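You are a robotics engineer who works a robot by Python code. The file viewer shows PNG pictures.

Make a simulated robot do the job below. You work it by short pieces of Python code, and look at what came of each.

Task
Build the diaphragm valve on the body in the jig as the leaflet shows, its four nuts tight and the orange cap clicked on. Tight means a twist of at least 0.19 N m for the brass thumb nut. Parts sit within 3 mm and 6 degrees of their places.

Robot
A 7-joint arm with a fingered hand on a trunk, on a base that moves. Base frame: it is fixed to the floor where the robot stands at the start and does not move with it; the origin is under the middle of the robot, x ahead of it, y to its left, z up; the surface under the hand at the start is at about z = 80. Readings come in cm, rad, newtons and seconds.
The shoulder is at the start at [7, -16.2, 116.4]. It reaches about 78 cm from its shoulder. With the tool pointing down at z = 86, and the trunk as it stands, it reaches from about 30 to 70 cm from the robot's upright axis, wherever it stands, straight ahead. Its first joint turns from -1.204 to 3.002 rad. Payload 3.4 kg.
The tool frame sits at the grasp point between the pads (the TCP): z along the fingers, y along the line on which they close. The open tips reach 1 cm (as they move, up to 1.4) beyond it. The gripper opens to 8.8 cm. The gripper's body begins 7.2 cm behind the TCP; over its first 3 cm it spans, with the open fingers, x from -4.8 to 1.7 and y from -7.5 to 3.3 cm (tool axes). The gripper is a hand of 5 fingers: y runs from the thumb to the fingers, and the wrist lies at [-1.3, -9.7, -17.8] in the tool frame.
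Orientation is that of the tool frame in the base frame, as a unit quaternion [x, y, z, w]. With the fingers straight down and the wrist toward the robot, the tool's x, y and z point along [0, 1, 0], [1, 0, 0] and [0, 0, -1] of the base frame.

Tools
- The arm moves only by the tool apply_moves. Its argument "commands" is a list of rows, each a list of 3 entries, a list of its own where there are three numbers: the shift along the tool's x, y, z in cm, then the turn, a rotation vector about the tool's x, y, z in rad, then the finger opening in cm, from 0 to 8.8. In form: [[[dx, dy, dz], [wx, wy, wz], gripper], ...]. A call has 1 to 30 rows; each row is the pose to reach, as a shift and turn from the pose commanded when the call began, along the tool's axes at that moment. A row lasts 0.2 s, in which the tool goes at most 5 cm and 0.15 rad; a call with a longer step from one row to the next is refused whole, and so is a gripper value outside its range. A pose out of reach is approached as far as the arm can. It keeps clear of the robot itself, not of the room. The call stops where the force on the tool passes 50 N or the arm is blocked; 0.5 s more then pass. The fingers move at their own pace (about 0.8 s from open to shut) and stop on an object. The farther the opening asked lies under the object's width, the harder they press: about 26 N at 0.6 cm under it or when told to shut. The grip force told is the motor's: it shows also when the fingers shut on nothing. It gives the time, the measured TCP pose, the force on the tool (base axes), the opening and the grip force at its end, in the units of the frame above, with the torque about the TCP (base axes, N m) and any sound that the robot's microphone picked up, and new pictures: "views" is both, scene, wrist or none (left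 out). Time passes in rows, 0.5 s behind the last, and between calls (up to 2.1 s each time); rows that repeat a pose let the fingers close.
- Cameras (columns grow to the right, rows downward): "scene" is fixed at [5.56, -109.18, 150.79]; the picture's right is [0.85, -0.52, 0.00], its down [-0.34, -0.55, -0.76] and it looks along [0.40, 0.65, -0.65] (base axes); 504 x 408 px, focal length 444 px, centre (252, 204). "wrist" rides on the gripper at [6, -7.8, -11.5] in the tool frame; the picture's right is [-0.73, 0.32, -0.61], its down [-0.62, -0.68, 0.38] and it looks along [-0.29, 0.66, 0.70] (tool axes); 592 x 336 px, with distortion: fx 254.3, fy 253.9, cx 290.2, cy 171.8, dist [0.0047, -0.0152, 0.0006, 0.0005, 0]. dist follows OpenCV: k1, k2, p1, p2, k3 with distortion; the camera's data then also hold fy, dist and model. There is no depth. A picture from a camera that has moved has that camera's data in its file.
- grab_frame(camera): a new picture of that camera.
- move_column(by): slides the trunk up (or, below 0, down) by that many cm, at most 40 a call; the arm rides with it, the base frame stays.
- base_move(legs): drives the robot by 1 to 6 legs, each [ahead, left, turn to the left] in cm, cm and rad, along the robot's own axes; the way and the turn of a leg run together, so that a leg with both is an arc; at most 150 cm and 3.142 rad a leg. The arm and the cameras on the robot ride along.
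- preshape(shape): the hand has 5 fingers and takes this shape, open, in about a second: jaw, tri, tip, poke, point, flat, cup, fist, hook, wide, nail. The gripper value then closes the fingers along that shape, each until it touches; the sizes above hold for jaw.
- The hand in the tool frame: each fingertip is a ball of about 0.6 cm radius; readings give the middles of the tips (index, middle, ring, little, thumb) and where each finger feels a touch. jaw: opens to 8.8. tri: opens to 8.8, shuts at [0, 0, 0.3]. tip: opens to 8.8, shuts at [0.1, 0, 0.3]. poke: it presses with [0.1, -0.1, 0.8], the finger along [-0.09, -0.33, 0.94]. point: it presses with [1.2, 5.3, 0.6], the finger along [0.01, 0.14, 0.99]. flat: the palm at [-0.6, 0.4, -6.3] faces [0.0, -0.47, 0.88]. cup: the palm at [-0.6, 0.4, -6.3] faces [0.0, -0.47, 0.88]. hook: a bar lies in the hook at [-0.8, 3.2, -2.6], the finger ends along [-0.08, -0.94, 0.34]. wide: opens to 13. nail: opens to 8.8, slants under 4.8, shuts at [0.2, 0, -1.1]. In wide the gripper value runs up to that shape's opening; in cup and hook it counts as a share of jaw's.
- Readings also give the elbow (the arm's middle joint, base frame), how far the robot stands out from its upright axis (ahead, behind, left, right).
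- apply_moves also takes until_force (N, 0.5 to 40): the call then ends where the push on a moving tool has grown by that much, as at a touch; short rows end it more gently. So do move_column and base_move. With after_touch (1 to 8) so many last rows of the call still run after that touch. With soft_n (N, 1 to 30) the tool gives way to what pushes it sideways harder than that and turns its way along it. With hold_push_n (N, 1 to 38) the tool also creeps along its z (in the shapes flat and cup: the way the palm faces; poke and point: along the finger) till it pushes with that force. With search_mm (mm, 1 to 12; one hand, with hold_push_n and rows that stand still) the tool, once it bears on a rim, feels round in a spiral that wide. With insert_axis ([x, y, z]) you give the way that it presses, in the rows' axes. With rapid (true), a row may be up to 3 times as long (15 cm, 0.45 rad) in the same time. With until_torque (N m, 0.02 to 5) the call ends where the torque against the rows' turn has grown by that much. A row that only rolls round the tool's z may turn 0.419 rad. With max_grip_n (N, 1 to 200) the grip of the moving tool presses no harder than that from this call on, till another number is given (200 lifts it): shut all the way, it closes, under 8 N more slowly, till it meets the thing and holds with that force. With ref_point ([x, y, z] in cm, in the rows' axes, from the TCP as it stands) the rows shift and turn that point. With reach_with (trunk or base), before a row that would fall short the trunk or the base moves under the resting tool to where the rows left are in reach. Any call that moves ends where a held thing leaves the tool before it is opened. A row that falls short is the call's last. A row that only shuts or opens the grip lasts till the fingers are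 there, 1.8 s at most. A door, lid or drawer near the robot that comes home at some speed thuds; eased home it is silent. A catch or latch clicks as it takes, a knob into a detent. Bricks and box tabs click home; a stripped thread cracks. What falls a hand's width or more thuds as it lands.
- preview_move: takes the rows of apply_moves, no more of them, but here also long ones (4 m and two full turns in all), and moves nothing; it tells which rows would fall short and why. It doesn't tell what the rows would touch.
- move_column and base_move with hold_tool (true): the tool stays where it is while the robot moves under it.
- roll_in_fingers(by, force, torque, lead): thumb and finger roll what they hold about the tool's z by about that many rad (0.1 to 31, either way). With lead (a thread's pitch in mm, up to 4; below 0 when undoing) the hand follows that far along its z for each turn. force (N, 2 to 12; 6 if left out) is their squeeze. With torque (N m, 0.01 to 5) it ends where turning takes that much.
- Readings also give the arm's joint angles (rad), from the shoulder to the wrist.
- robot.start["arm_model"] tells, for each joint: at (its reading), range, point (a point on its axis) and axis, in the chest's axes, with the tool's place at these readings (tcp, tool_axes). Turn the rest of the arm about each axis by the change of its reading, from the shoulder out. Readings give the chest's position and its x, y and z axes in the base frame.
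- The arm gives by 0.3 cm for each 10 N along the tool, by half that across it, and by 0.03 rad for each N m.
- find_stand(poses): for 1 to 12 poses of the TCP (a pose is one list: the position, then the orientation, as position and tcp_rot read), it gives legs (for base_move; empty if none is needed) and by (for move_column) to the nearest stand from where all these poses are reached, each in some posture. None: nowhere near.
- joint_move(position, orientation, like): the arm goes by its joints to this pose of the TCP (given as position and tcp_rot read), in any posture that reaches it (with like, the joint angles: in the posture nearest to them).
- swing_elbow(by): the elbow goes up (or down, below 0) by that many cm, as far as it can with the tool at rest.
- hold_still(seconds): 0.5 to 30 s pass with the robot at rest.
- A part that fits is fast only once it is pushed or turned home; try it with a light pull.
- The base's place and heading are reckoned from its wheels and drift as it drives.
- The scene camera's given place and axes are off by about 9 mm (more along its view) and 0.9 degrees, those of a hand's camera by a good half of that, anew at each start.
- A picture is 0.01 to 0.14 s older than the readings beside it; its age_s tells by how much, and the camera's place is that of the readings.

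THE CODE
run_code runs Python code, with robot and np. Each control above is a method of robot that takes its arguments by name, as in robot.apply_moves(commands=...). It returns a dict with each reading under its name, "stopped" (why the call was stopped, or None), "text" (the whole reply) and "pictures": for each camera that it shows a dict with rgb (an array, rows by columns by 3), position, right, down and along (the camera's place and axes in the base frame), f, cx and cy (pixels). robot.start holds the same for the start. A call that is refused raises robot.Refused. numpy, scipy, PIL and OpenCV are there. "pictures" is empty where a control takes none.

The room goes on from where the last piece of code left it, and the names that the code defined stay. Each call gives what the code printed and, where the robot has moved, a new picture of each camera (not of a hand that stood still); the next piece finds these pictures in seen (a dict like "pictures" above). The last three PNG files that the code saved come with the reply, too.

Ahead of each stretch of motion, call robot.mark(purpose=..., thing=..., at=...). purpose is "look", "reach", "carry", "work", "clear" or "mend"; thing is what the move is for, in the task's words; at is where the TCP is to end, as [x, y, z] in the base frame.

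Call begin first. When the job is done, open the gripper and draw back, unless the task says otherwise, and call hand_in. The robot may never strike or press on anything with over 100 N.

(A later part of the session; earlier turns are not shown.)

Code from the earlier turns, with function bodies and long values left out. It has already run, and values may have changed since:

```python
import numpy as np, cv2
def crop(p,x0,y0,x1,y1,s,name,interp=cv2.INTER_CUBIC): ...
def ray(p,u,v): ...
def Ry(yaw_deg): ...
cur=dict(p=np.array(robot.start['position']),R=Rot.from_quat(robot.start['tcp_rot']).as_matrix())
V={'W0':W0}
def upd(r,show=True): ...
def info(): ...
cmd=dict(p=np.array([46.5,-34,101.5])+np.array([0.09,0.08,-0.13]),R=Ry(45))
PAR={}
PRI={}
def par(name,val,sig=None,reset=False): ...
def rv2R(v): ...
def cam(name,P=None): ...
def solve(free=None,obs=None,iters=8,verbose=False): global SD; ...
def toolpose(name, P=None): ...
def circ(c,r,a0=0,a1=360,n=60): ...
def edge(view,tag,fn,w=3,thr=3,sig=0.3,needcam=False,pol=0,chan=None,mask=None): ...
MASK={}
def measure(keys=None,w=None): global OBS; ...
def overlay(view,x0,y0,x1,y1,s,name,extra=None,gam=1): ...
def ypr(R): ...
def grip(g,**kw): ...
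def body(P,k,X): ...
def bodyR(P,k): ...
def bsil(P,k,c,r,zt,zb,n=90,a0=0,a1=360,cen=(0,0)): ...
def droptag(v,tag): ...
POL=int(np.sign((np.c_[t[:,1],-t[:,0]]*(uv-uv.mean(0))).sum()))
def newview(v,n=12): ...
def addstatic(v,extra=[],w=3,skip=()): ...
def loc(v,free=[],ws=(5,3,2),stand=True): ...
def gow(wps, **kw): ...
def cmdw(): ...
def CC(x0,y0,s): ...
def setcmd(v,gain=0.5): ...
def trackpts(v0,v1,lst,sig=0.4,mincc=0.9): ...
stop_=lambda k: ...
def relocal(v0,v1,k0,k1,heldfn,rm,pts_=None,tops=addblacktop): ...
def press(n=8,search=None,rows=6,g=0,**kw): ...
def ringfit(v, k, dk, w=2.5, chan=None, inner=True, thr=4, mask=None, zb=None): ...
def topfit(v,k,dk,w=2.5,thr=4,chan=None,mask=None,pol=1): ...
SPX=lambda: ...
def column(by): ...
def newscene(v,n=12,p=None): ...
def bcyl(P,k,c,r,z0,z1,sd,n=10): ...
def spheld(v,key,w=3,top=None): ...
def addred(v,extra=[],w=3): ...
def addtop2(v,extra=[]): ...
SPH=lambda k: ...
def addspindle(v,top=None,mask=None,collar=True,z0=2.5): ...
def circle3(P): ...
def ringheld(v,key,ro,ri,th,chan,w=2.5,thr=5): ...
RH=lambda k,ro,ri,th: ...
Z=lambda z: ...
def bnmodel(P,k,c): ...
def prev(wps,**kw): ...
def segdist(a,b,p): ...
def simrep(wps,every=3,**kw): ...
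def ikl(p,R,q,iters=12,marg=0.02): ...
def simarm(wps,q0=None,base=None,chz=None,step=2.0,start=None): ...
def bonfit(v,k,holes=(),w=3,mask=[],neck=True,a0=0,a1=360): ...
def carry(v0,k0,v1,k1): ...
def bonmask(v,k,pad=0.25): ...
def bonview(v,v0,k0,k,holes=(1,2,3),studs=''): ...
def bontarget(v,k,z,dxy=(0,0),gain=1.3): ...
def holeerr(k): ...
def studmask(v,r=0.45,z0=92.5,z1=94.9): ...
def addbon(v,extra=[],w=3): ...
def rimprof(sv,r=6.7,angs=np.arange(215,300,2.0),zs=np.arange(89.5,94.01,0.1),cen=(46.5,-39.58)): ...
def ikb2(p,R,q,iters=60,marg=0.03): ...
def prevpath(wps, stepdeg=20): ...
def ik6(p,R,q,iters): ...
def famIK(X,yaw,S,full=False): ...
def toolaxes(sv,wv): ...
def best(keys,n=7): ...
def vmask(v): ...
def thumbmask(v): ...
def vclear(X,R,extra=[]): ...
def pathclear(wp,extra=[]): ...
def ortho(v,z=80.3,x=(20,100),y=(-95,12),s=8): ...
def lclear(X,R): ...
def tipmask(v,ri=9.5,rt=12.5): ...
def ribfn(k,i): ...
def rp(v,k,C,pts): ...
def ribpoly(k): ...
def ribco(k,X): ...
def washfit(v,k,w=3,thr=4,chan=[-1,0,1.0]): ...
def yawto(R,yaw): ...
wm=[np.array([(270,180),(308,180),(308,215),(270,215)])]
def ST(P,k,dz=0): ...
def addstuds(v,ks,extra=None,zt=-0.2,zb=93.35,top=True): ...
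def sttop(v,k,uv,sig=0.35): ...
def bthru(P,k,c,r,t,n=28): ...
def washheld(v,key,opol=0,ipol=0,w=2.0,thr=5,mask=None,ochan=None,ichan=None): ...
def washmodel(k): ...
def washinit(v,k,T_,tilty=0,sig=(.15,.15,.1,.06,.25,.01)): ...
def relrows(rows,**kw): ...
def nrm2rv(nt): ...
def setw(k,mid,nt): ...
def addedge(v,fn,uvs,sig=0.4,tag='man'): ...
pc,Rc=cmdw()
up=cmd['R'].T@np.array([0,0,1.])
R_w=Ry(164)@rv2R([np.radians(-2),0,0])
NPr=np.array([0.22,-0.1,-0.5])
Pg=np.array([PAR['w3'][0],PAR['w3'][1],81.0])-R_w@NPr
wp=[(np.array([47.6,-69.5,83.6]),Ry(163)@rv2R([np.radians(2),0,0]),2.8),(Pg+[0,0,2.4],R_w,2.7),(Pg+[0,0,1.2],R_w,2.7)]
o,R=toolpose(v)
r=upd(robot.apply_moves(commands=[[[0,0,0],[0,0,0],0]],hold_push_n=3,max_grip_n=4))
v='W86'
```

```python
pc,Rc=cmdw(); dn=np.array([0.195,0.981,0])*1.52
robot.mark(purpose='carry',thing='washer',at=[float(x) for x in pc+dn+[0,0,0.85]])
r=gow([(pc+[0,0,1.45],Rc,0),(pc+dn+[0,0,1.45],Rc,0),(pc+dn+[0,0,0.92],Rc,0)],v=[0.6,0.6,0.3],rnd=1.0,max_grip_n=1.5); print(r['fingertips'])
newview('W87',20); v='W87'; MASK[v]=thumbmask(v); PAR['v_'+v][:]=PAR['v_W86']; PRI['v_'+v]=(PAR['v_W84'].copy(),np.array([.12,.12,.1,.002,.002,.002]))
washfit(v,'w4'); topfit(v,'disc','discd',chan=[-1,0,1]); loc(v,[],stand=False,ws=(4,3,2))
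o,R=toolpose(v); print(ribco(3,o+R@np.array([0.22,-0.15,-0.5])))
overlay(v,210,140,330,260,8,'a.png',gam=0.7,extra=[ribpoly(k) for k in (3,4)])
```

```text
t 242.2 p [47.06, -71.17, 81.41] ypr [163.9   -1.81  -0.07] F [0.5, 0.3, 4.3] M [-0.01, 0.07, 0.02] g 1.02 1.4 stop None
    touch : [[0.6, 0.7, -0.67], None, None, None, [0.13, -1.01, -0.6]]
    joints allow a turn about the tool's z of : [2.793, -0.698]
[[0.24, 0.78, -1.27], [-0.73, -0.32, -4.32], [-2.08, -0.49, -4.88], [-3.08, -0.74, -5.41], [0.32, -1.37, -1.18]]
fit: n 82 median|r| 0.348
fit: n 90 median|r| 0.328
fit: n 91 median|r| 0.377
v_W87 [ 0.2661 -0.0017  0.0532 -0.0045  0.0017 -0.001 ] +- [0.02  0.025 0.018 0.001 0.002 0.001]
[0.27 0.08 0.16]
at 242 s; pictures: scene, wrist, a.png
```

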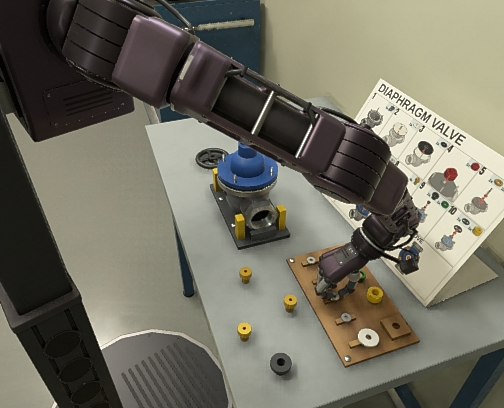

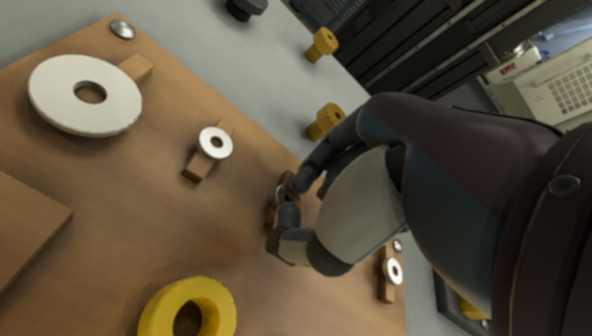

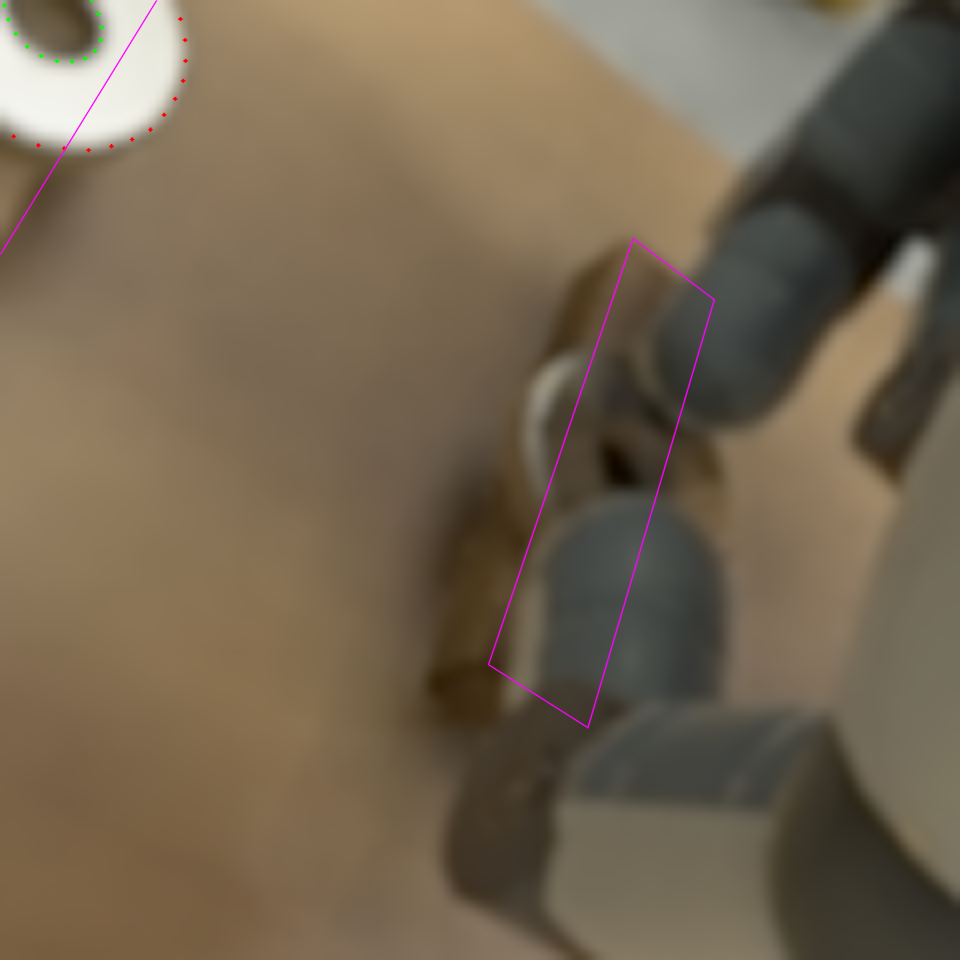

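```python
pc,Rc=cmdw()
robot.mark(purpose='clear',thing='washer',at=[46.9,-71.3,86.0])
r=gow([(pc+[0,0,0.25],Rc,2.0),(pc+[0,0,0.9],Rc,2.8)],v=0.4,rnd=1.0,check=False)
robot.mark(purpose='reach',thing='washer',at=[46.9,-71.3,82.2])
r=gow([(pc+[0,0,2.5],Rc,3.2),(np.array([46.9,-71.3,86.0]),Ry(81),5.0)],v=1.5,w=0.13,rnd=1.5)
r=upd(robot.preshape(shape='tri')); cur['g']=r['grip_width']; info()
newview('W88',20); v='W88'; PAR['v_'+v][:3]=[0.25,0,0]
overlay(v,100,60,340,336,3.6,'a.png',gam=0.7,extra=[ribpoly(k) for k in (1,2,3,4)])
newscene('S88'); crop(V['S88'],290,240,400,360,7,'b.png')
```

```text
t 243.3 p [47.09, -71.1, 82.08] ypr [164.06  -1.81  -0.07] F [-0.6, 1.2, -0.2] M [-0.01, -0.08, 0.0] g 2.94 0.1 stop None
    joints allow a turn about the tool's z of : [2.793, -0.873]
t 246.3 p [47.39, -71.49, 85.87] ypr [80.82  0.11 -0.12] F [-0.1, -0.4, 0.2] M [-0.03, -0.02, 0.01] g 4.97 0.1 stop None
    joints allow a turn about the tool's z of : [1.396, -2.793]
t 247.2 p [47.39, -71.49, 85.86] ypr [81.05  0.22 -0.13] F [-0.1, 0.0, -0.3] M [0.0, 0.01, -0.01] g 8.35 0.1 stop None
    shape tri
    fingertips [[0.71, 5.01, 0.26], [-0.6, 4.69, 0.41], [-2.1, -0.55, -4.67], [-3.16, -0.71, -5.25], [0.05, -5.0, 0.16]]
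    joint angles [0.864, 1.265, -1.733, 1.471, 2.436, -0.616, -1.857]
    elbow [30.42, -84.68, 123.88]
    robot x, y, heading [10.04, -41.93, 0.102]
    chest position [10.03, -42.55, 131.89]
at 247 s; pictures: scene, wrist, a.png, b.png
```

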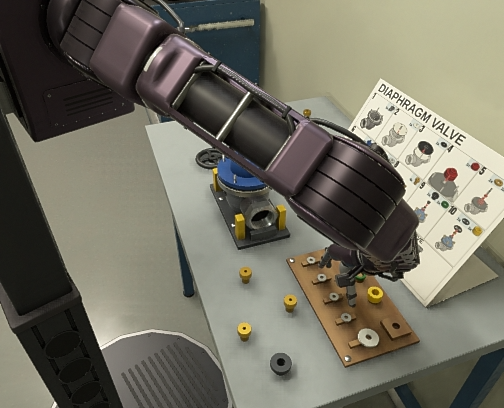

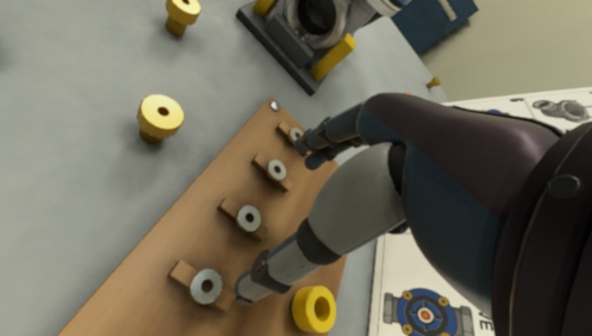

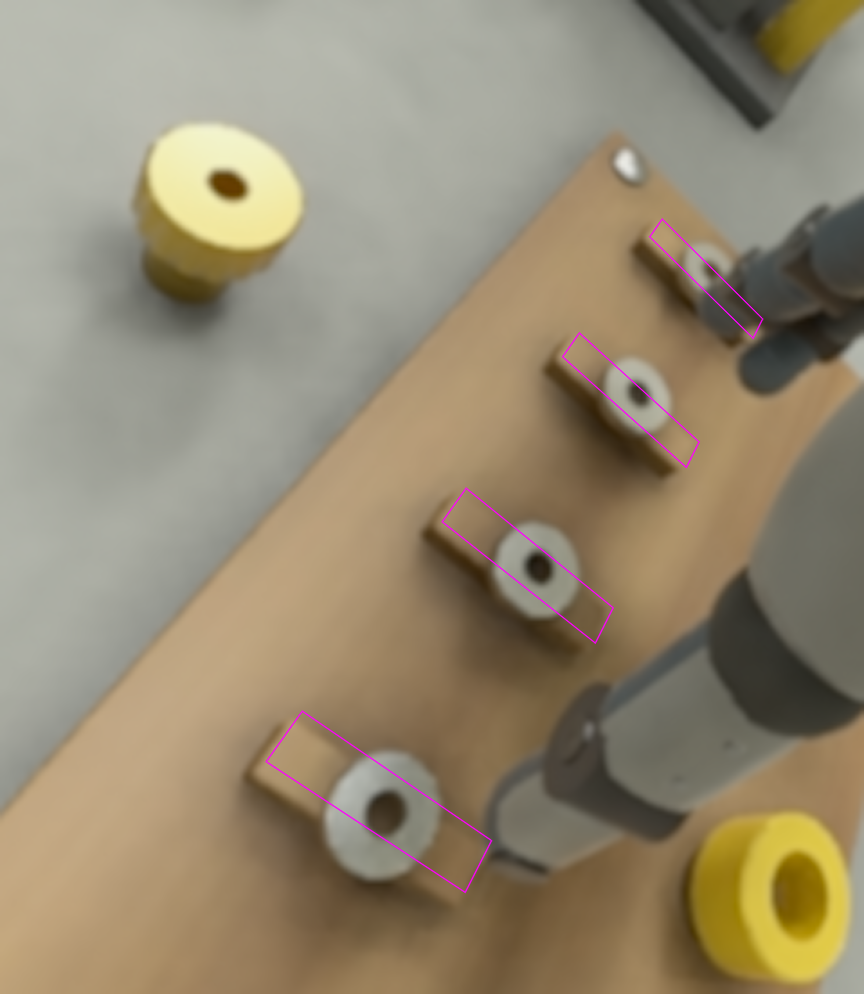

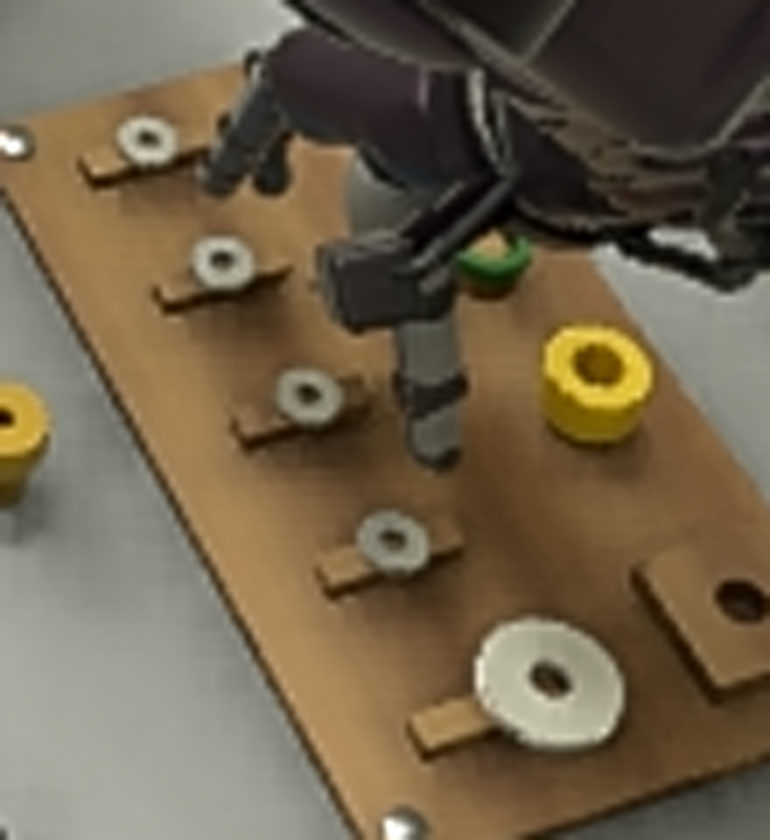

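```python
v='W88'; PRI['v_'+v]=(np.array([0.25,0,0,0,0,0.]),np.array([.15,.15,.07,.002,.002,.002]))
par('w3b',[46.95,-71.3,82.17],[.5,.5,.03],reset=True)
for k in ('w2','w3b','w4'): washfit(v,k)
addstatic(v,vmask(v)); topfit(v,'yellow','yellowd',chan=[0,1,-1]); loc(v,['w3b'],stand=False,ws=(4,3,2)); print(ribco(3,PAR['w3b']))
setcmd(v,0); R_w=Ry(79); TW=np.array([-0.08,0.0,0]); ZW=82.17
Pg=np.array([PAR['w3b'][0],PAR['w3b'][1],ZW])-R_w@TW
r=gow([(Pg+[0,0,2.0],R_w,3.2),(Pg+[0,0,0.9],R_w,2.8),(Pg,R_w,2.8)],v=[0.8,0.6,0.4],rnd=1.2,max_grip_n=10); info()
newview('W89',20); v='W89'; PAR['v_'+v][:]=PAR['v_W88']; PRI['v_'+v]=(PAR['v_W88'].copy(),np.array([.1,.1,.07,.002,.002,.002]))
for k in ('w2','w3b','w4'): washfit(v,k)
addstatic(v,vmask(v)); loc(v,[],stand=False,ws=(3,2))
o,R=toolpose(v); print(o,'w3 top in tool',(R.T@(PAR['w3b']-o)).round(2))
overlay(v,220,140,340,260,8,'a.png',gam=0.7,extra=[ribpoly(3)])
```

```text
fit: n 266 median|r| 0.395
fit: n 255 median|r| 0.389
fit: n 250 median|r| 0.386
v_W88 [ 0.3753  0.0447  0.0521  0.0027  0.0019 -0.0001] +- [0.016 0.011 0.022 0.001 0.001 0.   ]
w3b [ 46.903 -71.27   82.194] +- [0.014 0.017 0.029]
[ 0.09 -0.02  0.46]
t 249.2 p [46.96, -71.36, 82.11] ypr [78.98  0.    0.  ] F [0.0, 0.3, -0.7] M [0.03, 0.01, -0.02] g 2.86 0.1 stop None
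    joints allow a turn about the tool's z of : [1.396, -2.793]
    shape tri
    fingertips [[0.74, 1.97, 0.29], [-0.76, 2.02, 0.27], [-2.09, -0.56, -4.57], [-3.16, -0.71, -5.25], [0.03, -1.97, 0.21]]
    joint angles [0.735, 1.183, -1.672, 1.351, 2.534, -0.585, -1.967]
    elbow [30.95, -84.12, 120.95]
    robot x, y, heading [10.04, -41.93, 0.102]
    chest position [10.03, -42.55, 131.89]
fit: n 119 median|r| 0.425
fit: n 116 median|r| 0.277
v_W89 [ 0.2985 -0.0005 -0.0127  0.0031  0.004   0.0001] +- [0.009 0.008 0.026 0.001 0.001 0.001]
[ 46.8505086  -71.13528409  82.18675314] w3 top in tool [-0.08 -0.12 -0.01]
at 249 s; pictures: scene, wrist, a.png
```

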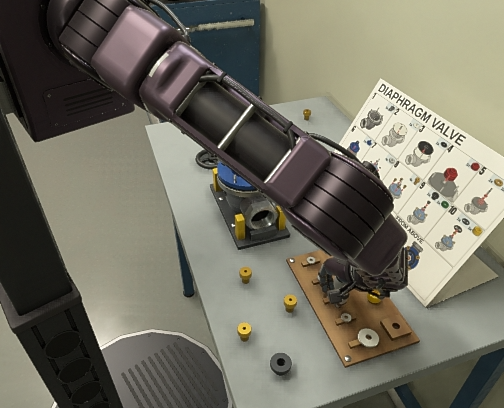

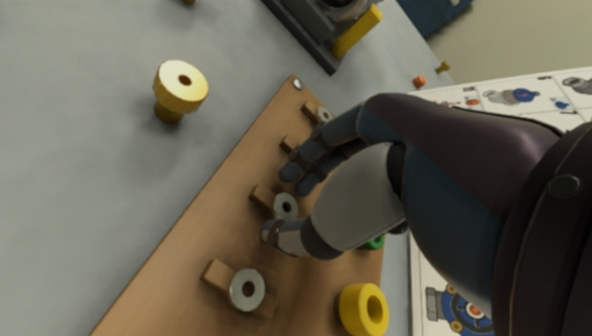

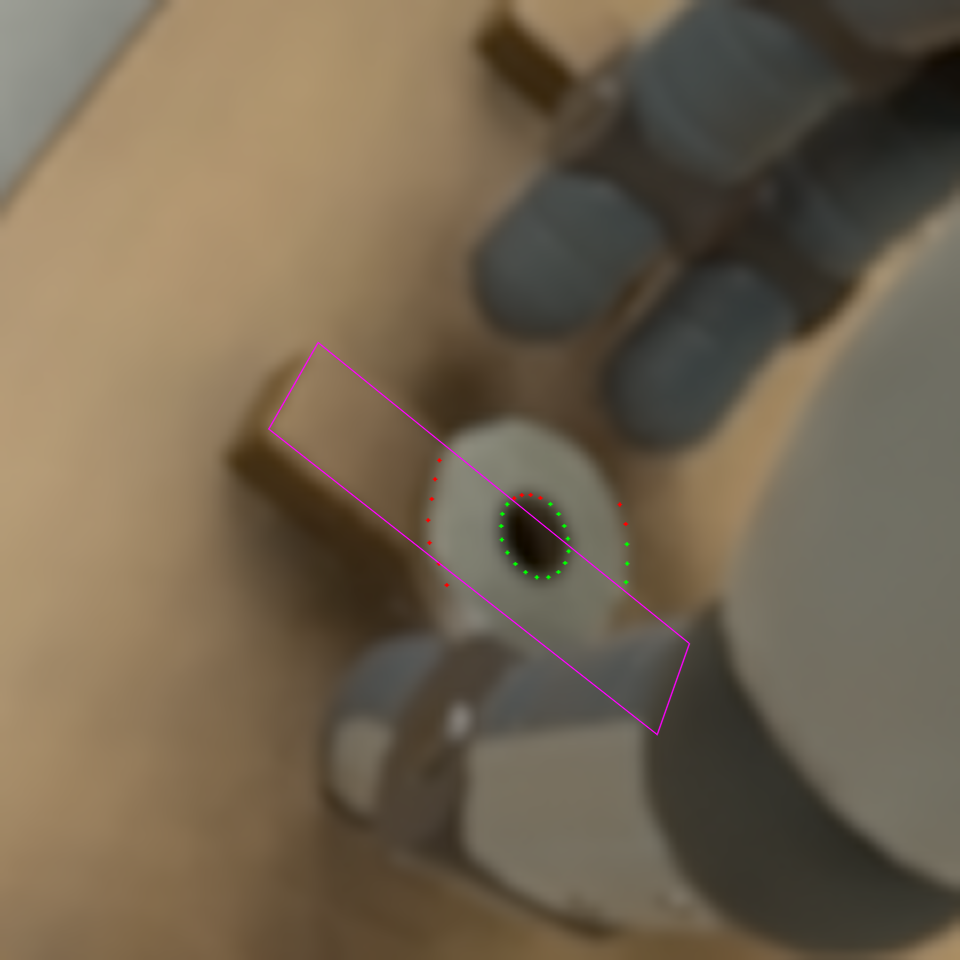

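```python
r=grip(0,max_grip_n=1.5); print(r['fingertips'])
newview('W90',20); im=V['W90']['rgb'][165:245,250:330].astype(float); crop(255*(im/200)**0.7,0,0,80,80,12,'a.png',interp=cv2.INTER_LANCZOS4)
```

```text
t 250.3 p [46.93, -71.38, 82.07] ypr [78.98  0.    0.  ] F [0.5, -0.2, 0.3] M [0.0, 0.0, 0.01] g 1.18 1.3 stop None
    mean force : [-0.09, 0.11, 0.11]
    touch : [[0.77, 0.57, 0.47], [-0.66, 0.69, 0.28], None, None, [-0.13, -0.91, 0.25]]
    joints allow a turn about the tool's z of : [1.396, -2.793]
[[0.76, 0.93, 0.43], [-0.72, 1.17, 0.36], [-2.1, -0.66, -4.72], [-3.0, -0.69, -5.24], [0.02, -1.44, 0.16]]
at 250 s; pictures: scene, wrist, a.png
```

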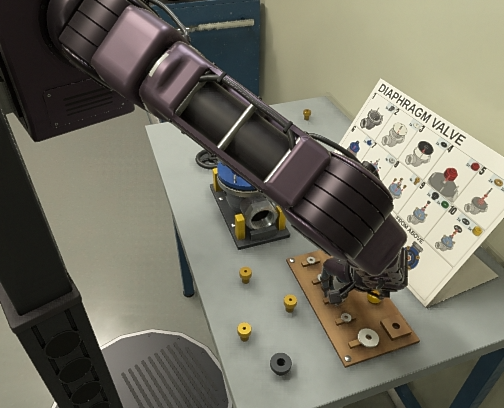

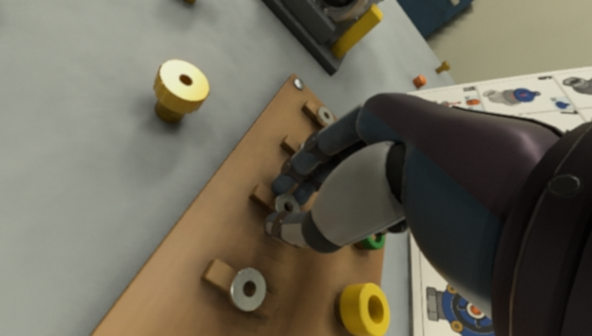

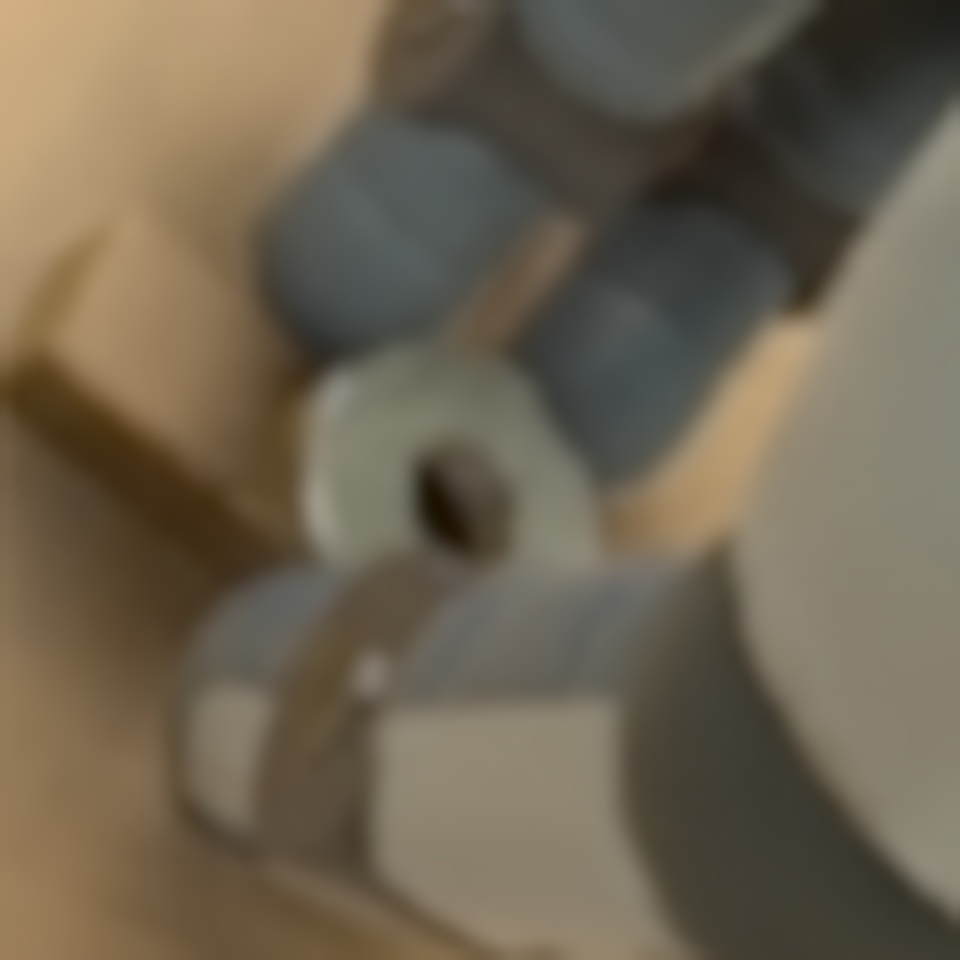

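```python
robot.mark(purpose='carry',thing='washer',at=[51.4,-36.4,94.6])
pc,Rc=cmdw()
r=gow([(pc+[0,0,1.8],Rc,0)],v=0.6,rnd=1.2); print(r['fingertips'])
newview('W91',20); im=np.concatenate([V[k]['rgb'][180:230,265:310] for k in ('W90','W91')],1).astype(float); crop(255*(im/200)**0.7,0,0,90,50,13,'a.png',interp=cv2.INTER_LANCZOS4)
```

```text
t 251.6 p [46.82, -71.41, 83.77] ypr [78.98  0.11 -0.01] F [0.0, -0.1, -0.3] M [0.02, 0.01, 0.0] g 1.14 2.0 stop None
    touch : [[0.45, 0.31, 0.31], [-0.58, 0.68, 0.28], None, None, [-0.02, -0.87, 0.33]]
    joints allow a turn about the tool's z of : [1.396, -2.793]
[[0.77, 0.77, 0.21], [-0.79, 1.11, 0.25], [-2.09, -0.61, -4.79], [-3.12, -0.67, -5.43], [0.02, -1.44, 0.16]]
at 252 s; pictures: scene, wrist, a.png
```

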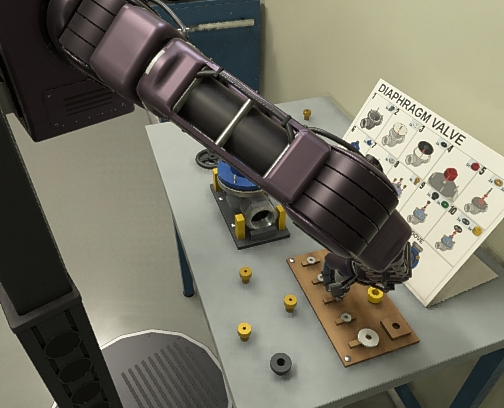

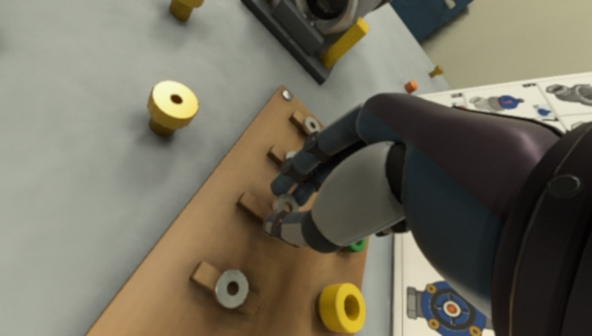

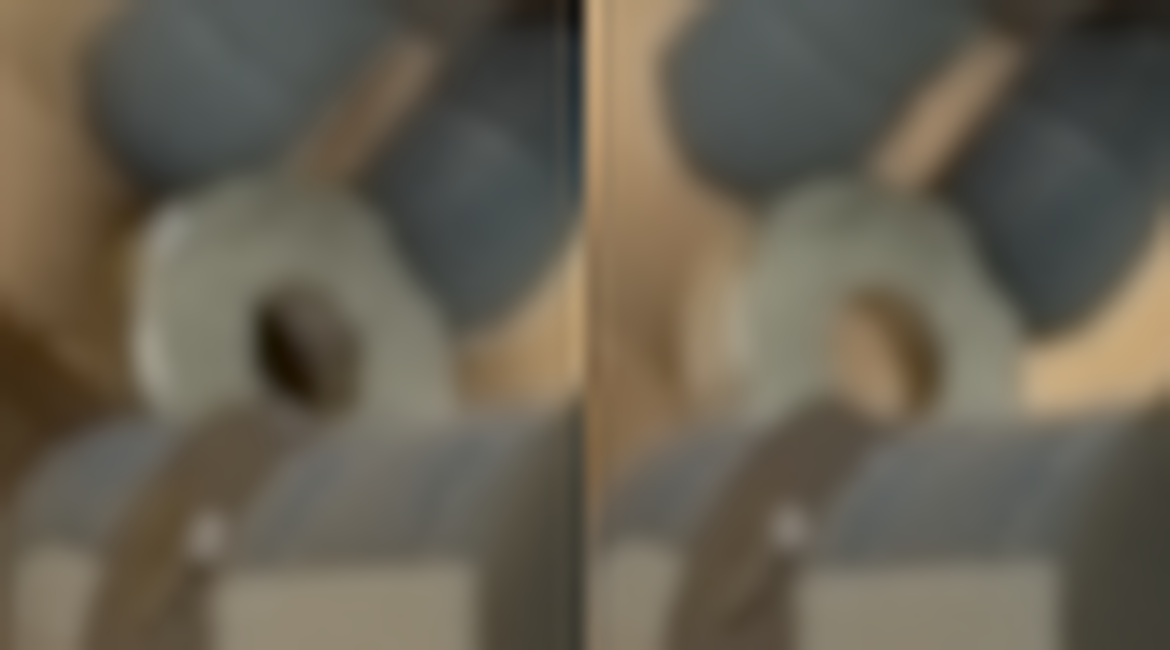

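```python
WH=np.array([-0.18,-0.12,0.43]); pc,Rc=cmdw(); R_s=Ry(118); Ps=ST(PAR,'B')+[0.1,-0.1,0.8]-R_s@WH
wp=[(pc+[0.5,1.5,2.5],Rc,0),(np.array([55,-54,95]),Ry(97),0),(np.array([56,-40.5,98.2]),Ry(114),0),(Ps+[0.5,-0.3,1.3],R_s,0),(Ps,R_s,0)]
pathclear(wp)
r=gow(wp,v=[1.5,3.2,3.0,2.0,0.9],rnd=1.6); info()
def studview(v,prevv=None,ks='',tgt='B'):
    newview(v,24); PRI['v_'+v]=(np.array([0.1,0,0,0,0,0.]) if prevv is None else PAR['v_'+prevv].copy(),np.array([.15,.15,.08,.002,.002,.002])); PAR['v_'+v][:]=PRI['v_'+v][0]
    addbon(v,wm); addstuds(v,ks); addstuds(v,tgt,wm,-0.8)
    loc(v,stand=False,ws=(4,3,2)); o,R=toolpose(v); print('stud in tool',(R.T@(ST(PAR,tgt)-o)).round(2),ypr(R)); return o,R
wm=[np.array([(272,185),(305,185),(305,222),(272,222)])]
o,R=studview('W92',ks='CD',tgt='B'); v='W92'
overlay(v,245,170,315,240,14,'a.png',gam=0.7,extra=[circ(ST(PAR,'B'),0.21,0,359),circ(ST(PAR,'B',-1.73),0.34,0,359)])
overlay(v,0,30,330,320,3.2,'b.png',extra=[circ(ST(PAR,s),0.21,0,359) for s in 'BCD'])
```

```text
clear [(18.7, 7), (7.7, 7), (4.9, 7), (2.9, 5), (1.9, 0)] elbow 33.1 fore 14.5
t 255.6 p [51.26, -36.57, 95.92] ypr [117.77   0.14  -0.08] F [0.4, 0.9, -0.2] M [0.0, -0.01, -0.01] g 0.89 2.0 stop None
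    touch : [[0.45, 0.48, 0.38], [-0.73, 0.7, 0.28], None, None, [-0.11, -0.96, 0.36]]
    joints allow a turn about the tool's z of : [0.349, -2.269]
    shape tri
    fingertips [[0.77, 0.77, 0.21], [-0.79, 1.11, 0.25], [-2.09, -0.61, -4.79], [-3.12, -0.67, -5.43], [-0.02, -1.43, 0.3]]
    joint angles [1.292, 0.489, -1.806, 1.576, 1.916, -0.829, -1.117]
    elbow [47.11, -66.47, 123.58]
    robot x, y, heading [10.04, -41.93, 0.102]
    chest position [10.03, -42.44, 132.16]
fit: n 65 median|r| 0.169
fit: n 107 median|r| 0.147
fit: n 105 median|r| 0.155
v_W92 [ 0.303   0.1191  0.0105 -0.0018 -0.0018  0.0007] +- [0.009 0.013 0.007 0.001 0.001 0.001]
stud in tool [-0.21 -0.08  1.11] [117.74   0.28  -0.01]
at 256 s; pictures: scene, wrist, a.png, b.png
```

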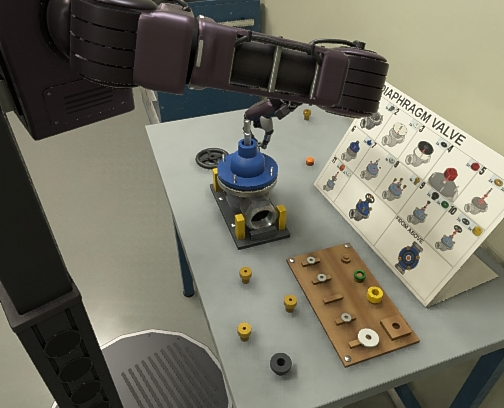

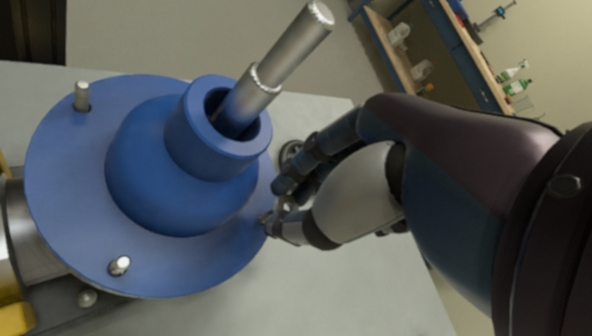

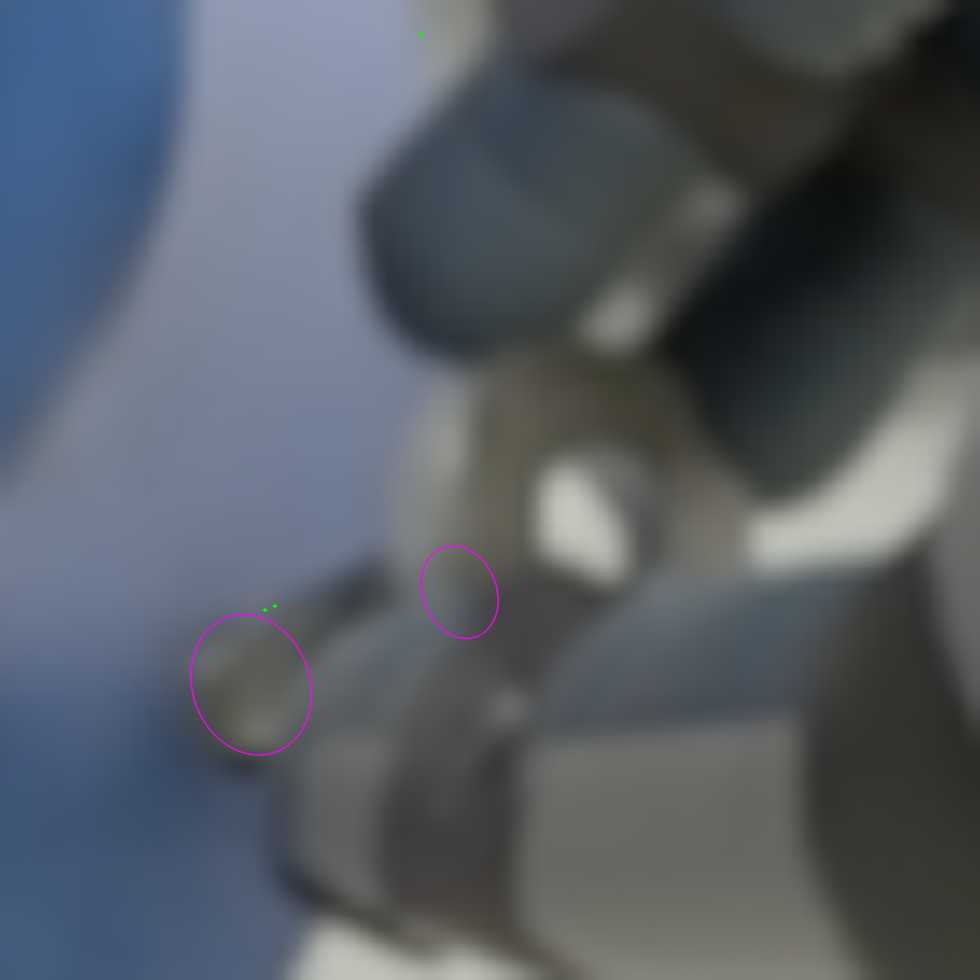

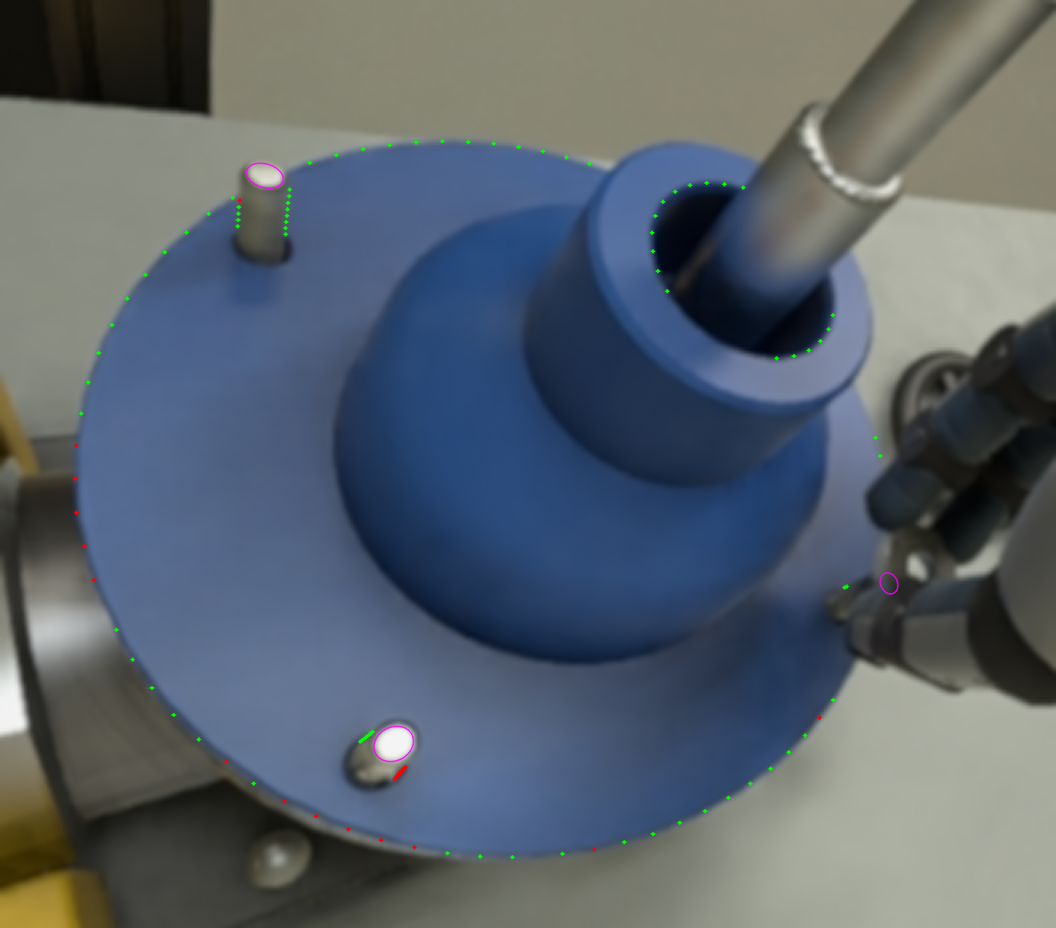

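```python
def tpoint(v,uv,z):
    o,R=toolpose(v); oo,dd=ray(cam(v),*uv); ot=R.T@(oo-o); dt=R.T@dd; return ot+dt*(z-ot[2])/dt[2]
def heldfit(v,k,uv,zmid=0.28,ipol=-POL,file='a.png',tgt=None):
    global o,R
    o,R=toolpose(v); mid=tpoint(v,uv,zmid); t=PAR['wt'][0]
    par(k,[*(o+R@(mid-[0,0,t/2])),0,0,0],[.3,.3,.05,.06,.06,.01],reset=True)
    edge(v,'hw_i',lambda P,c:bthru(P,k,c,P['wad'][1],P['wt'][0]),needcam=True,w=1.5,thr=8,pol=ipol)
    edge(v,'hw_o',lambda P,c:bsil(P,k,c,P['wad'][0],-0.02,-P['wt'][0]+0.02,n=48),needcam=True,w=1.5,thr=6)
    m0=MASK[v]; MASK[v]=[np.array([(255,212),(285,211.5),(310,209),(310,240),(255,240)]),np.array([(268,175),(315,175),(315,207),(298,207),(292,196),(277,197)])]
    for w in (2,1.5): measure(lambda q:q[0]==v and q[1].startswith('hw'),w=w); solve(free=[k])
    MASK[v]=m0
    mid2=R.T@(body(PAR,k,[0,0,-t/2])-o); print('click',mid.round(2),'fit mid',mid2.round(2),'tilt',np.degrees(PAR[k][3:5]).round(1))
    ex=washmodel(k)+([circ(ST(PAR,tgt),0.21,0,359)] if tgt else [])
    overlay(v,262,182,312,232,18,file,gam=0.7,extra=ex); return mid2
PAR['wt'][0]=0.38
mid=heldfit('W92','h92',(286.6,207.1),tgt='B')
print(circle3([t for t in cur['r']['touch'] if t is not None]))
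```

```text
fit: n 26 median|r| 0.188
fit: n 28 median|r| 0.151
click [-0.25  0.05  0.28] fit mid [-0.25  0.01  0.29] tilt [ 3.9 -0.5]
(array([-0.26332748, -0.07148376]), np.float64(0.9016487281980267))
at 256 s; pictures: a.png
```

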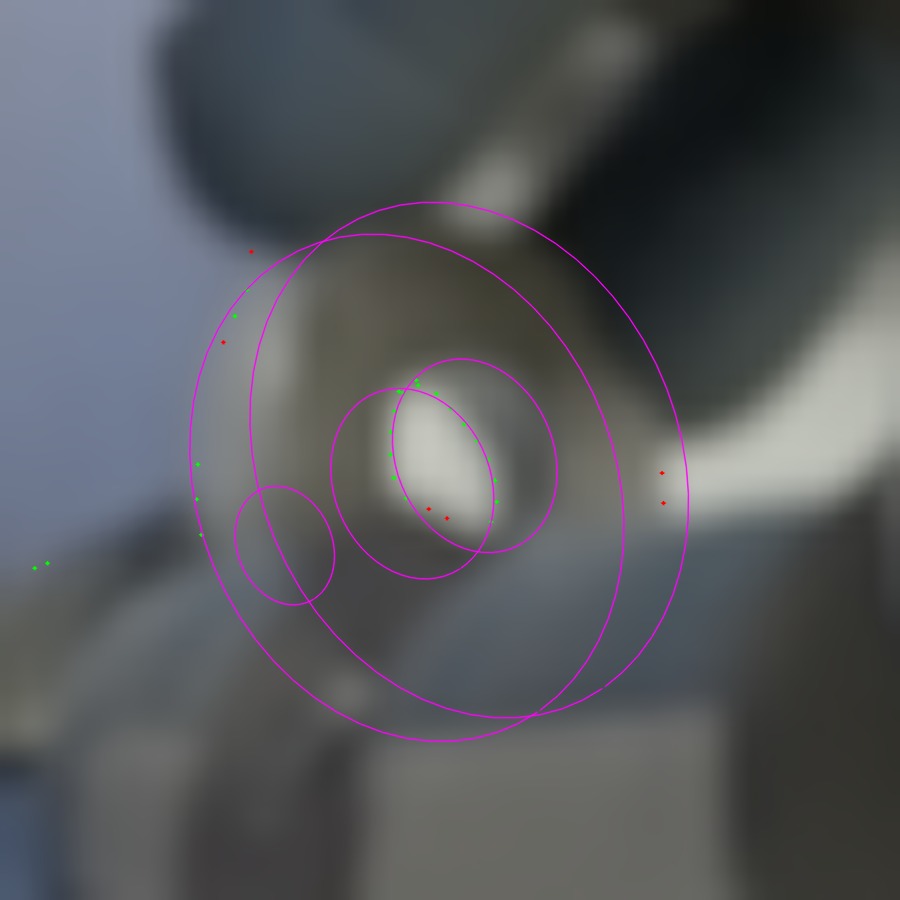

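```python
r=relrows([[[0.03,-0.07,z],[0,0,0],0] for z in (0.15,0.4,0.65,0.9,1.15,1.3)]); print(r['fingertips'])
o,R=studview('W93','W92',ks='CD',tgt='B'); v='W93'
overlay(v,262,182,312,232,18,'a.png',gam=0.7,extra=[circ(ST(PAR,'B'),0.21,0,359)])
im=V[v]['rgb'][182:232,262:312].astype(float); crop(255*(im/200)**0.7,0,0,50,50,18,'b.png',interp=cv2.INTER_LANCZOS4)
```

```text
t 257.3 p [51.39, -36.62, 94.63] ypr [117.66   0.14  -0.08] F [-0.9, 0.5, 0.9] M [-0.01, -0.02, -0.02] g 0.95 1.7 stop None
    joints allow a turn about the tool's z of : [0.349, -2.094]
[[0.77, 0.77, 0.21], [-0.72, 0.94, 0.21], [-2.09, -0.61, -4.79], [-3.12, -0.67, -5.43], [0.09, -1.17, 0.14]]
fit: n 100 median|r| 0.211
fit: n 100 median|r| 0.176
fit: n 99 median|r| 0.176
v_W93 [ 0.2599  0.037   0.0198 -0.0016 -0.0012  0.0008] +- [0.008 0.013 0.007 0.001 0.001 0.001]
stud in tool [-0.17  0.01 -0.15] [117.7    0.31  -0.01]
at 257 s; pictures: scene, wrist, a.png, b.png
```

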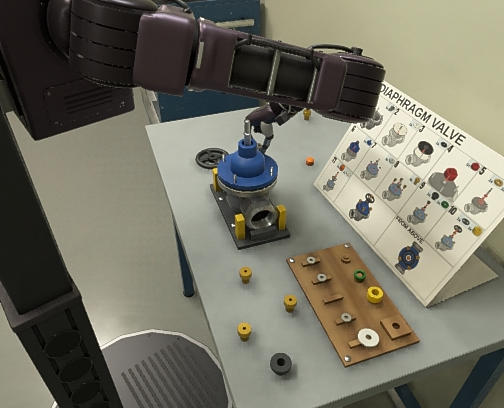

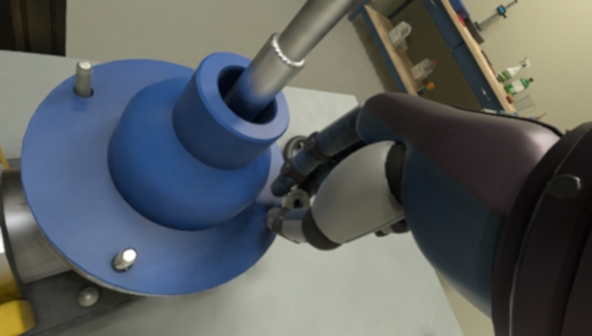

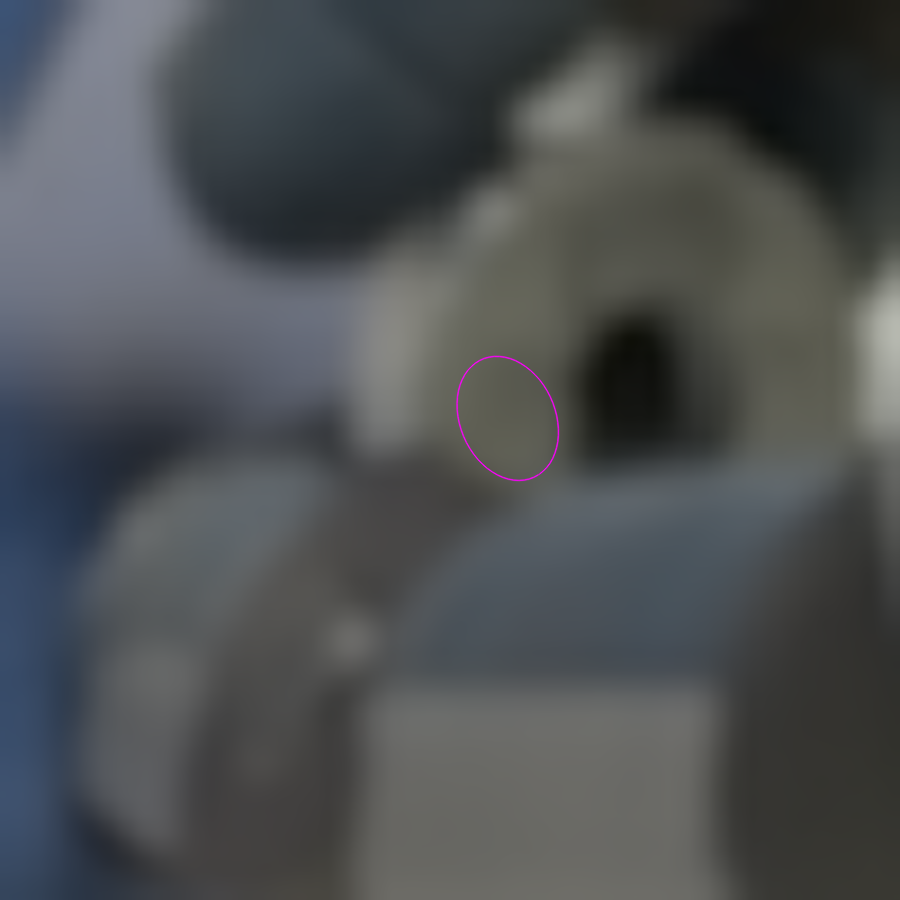

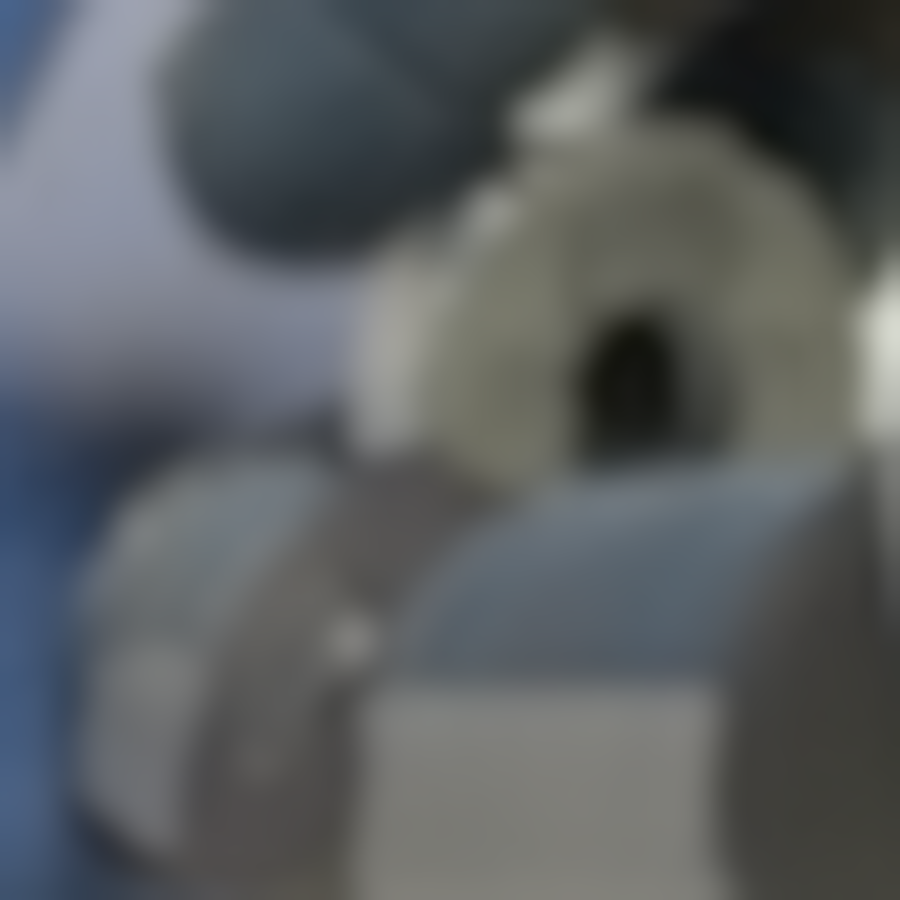

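```python
v='W93'; k='h93'; o,R=toolpose(v)
for z in (-0.45,-0.55,-0.65): print(tpoint(v,(298.2,203.8),z).round(2))
C=CC(262,182,18); top=tpoint(v,(298.2,203.8),-0.55); par(k,[*(o+R@top),0,0,0],[.3,.3,.15,.2,.2,.01],reset=True)
front=[C(*p) for p in [(425,380),(440,310),(475,235),(540,165),(620,130),(700,122),(790,185),(845,270),(858,360),(858,430),(450,450)]]
back=[C(*p) for p in [(350,410),(352,330),(368,265)]]
hole_=[C(*p) for p in [(578,420),(582,355),(610,315),(660,312),(705,345),(735,410)]]
for it in range(4):
    droptag(v,'man')
    addedge(v,lambda P:body(P,'h93',circ([0,0,0],P['wad'][0],n=200)),front); addedge(v,lambda P:body(P,'h93',circ([0,0,-P['wt'][0]],P['wad'][0],n=200)),back); addedge(v,lambda P:body(P,'h93',circ([0,0,0],P['wad'][1],n=100)),hole_)
    solve(free=[k])
print('normal',(R.T@bodyR(PAR,k)[:,2]).round(2),'top',(R.T@(PAR[k][:3]-o)).round(2),'bottom',(R.T@(body(PAR,k,[0,0,-0.38])-o)).round(2),'stud',(R.T@(ST(PAR,'B')-o)).round(2),SD[k].round(2))
overlay(v,262,182,312,232,18,'a.png',gam=0.7,extra=washmodel(k)+[circ(ST(PAR,'B'),0.21,0,359),circ(ST(PAR,'B',-1.73),0.34,0,359)])
newscene('S93',40); crop(V['S93'],240,125,285,170,20,'b.png')
overlay(v,0,30,330,320,3.2,'c.png',extra=[circ(ST(PAR,s),0.21,0,359) for s in 'BCD'])
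```

```text
[-0.51  0.23 -0.45]
[-0.45  0.15 -0.55]
[-0.4   0.07 -0.65]
fit: n 20 median|r| 0.418
fit: n 20 median|r| 0.264
fit: n 20 median|r| 0.264
fit: n 20 median|r| 0.264
normal [-0.15 -0.29 -0.95] top [-0.29 -0.06 -0.79] bottom [-0.23  0.05 -0.43] stud [-0.17  0.01 -0.15] [0.01 0.11 0.12 0.03 0.04 0.01]
at 257 s; pictures: a.png, b.png, c.png
```

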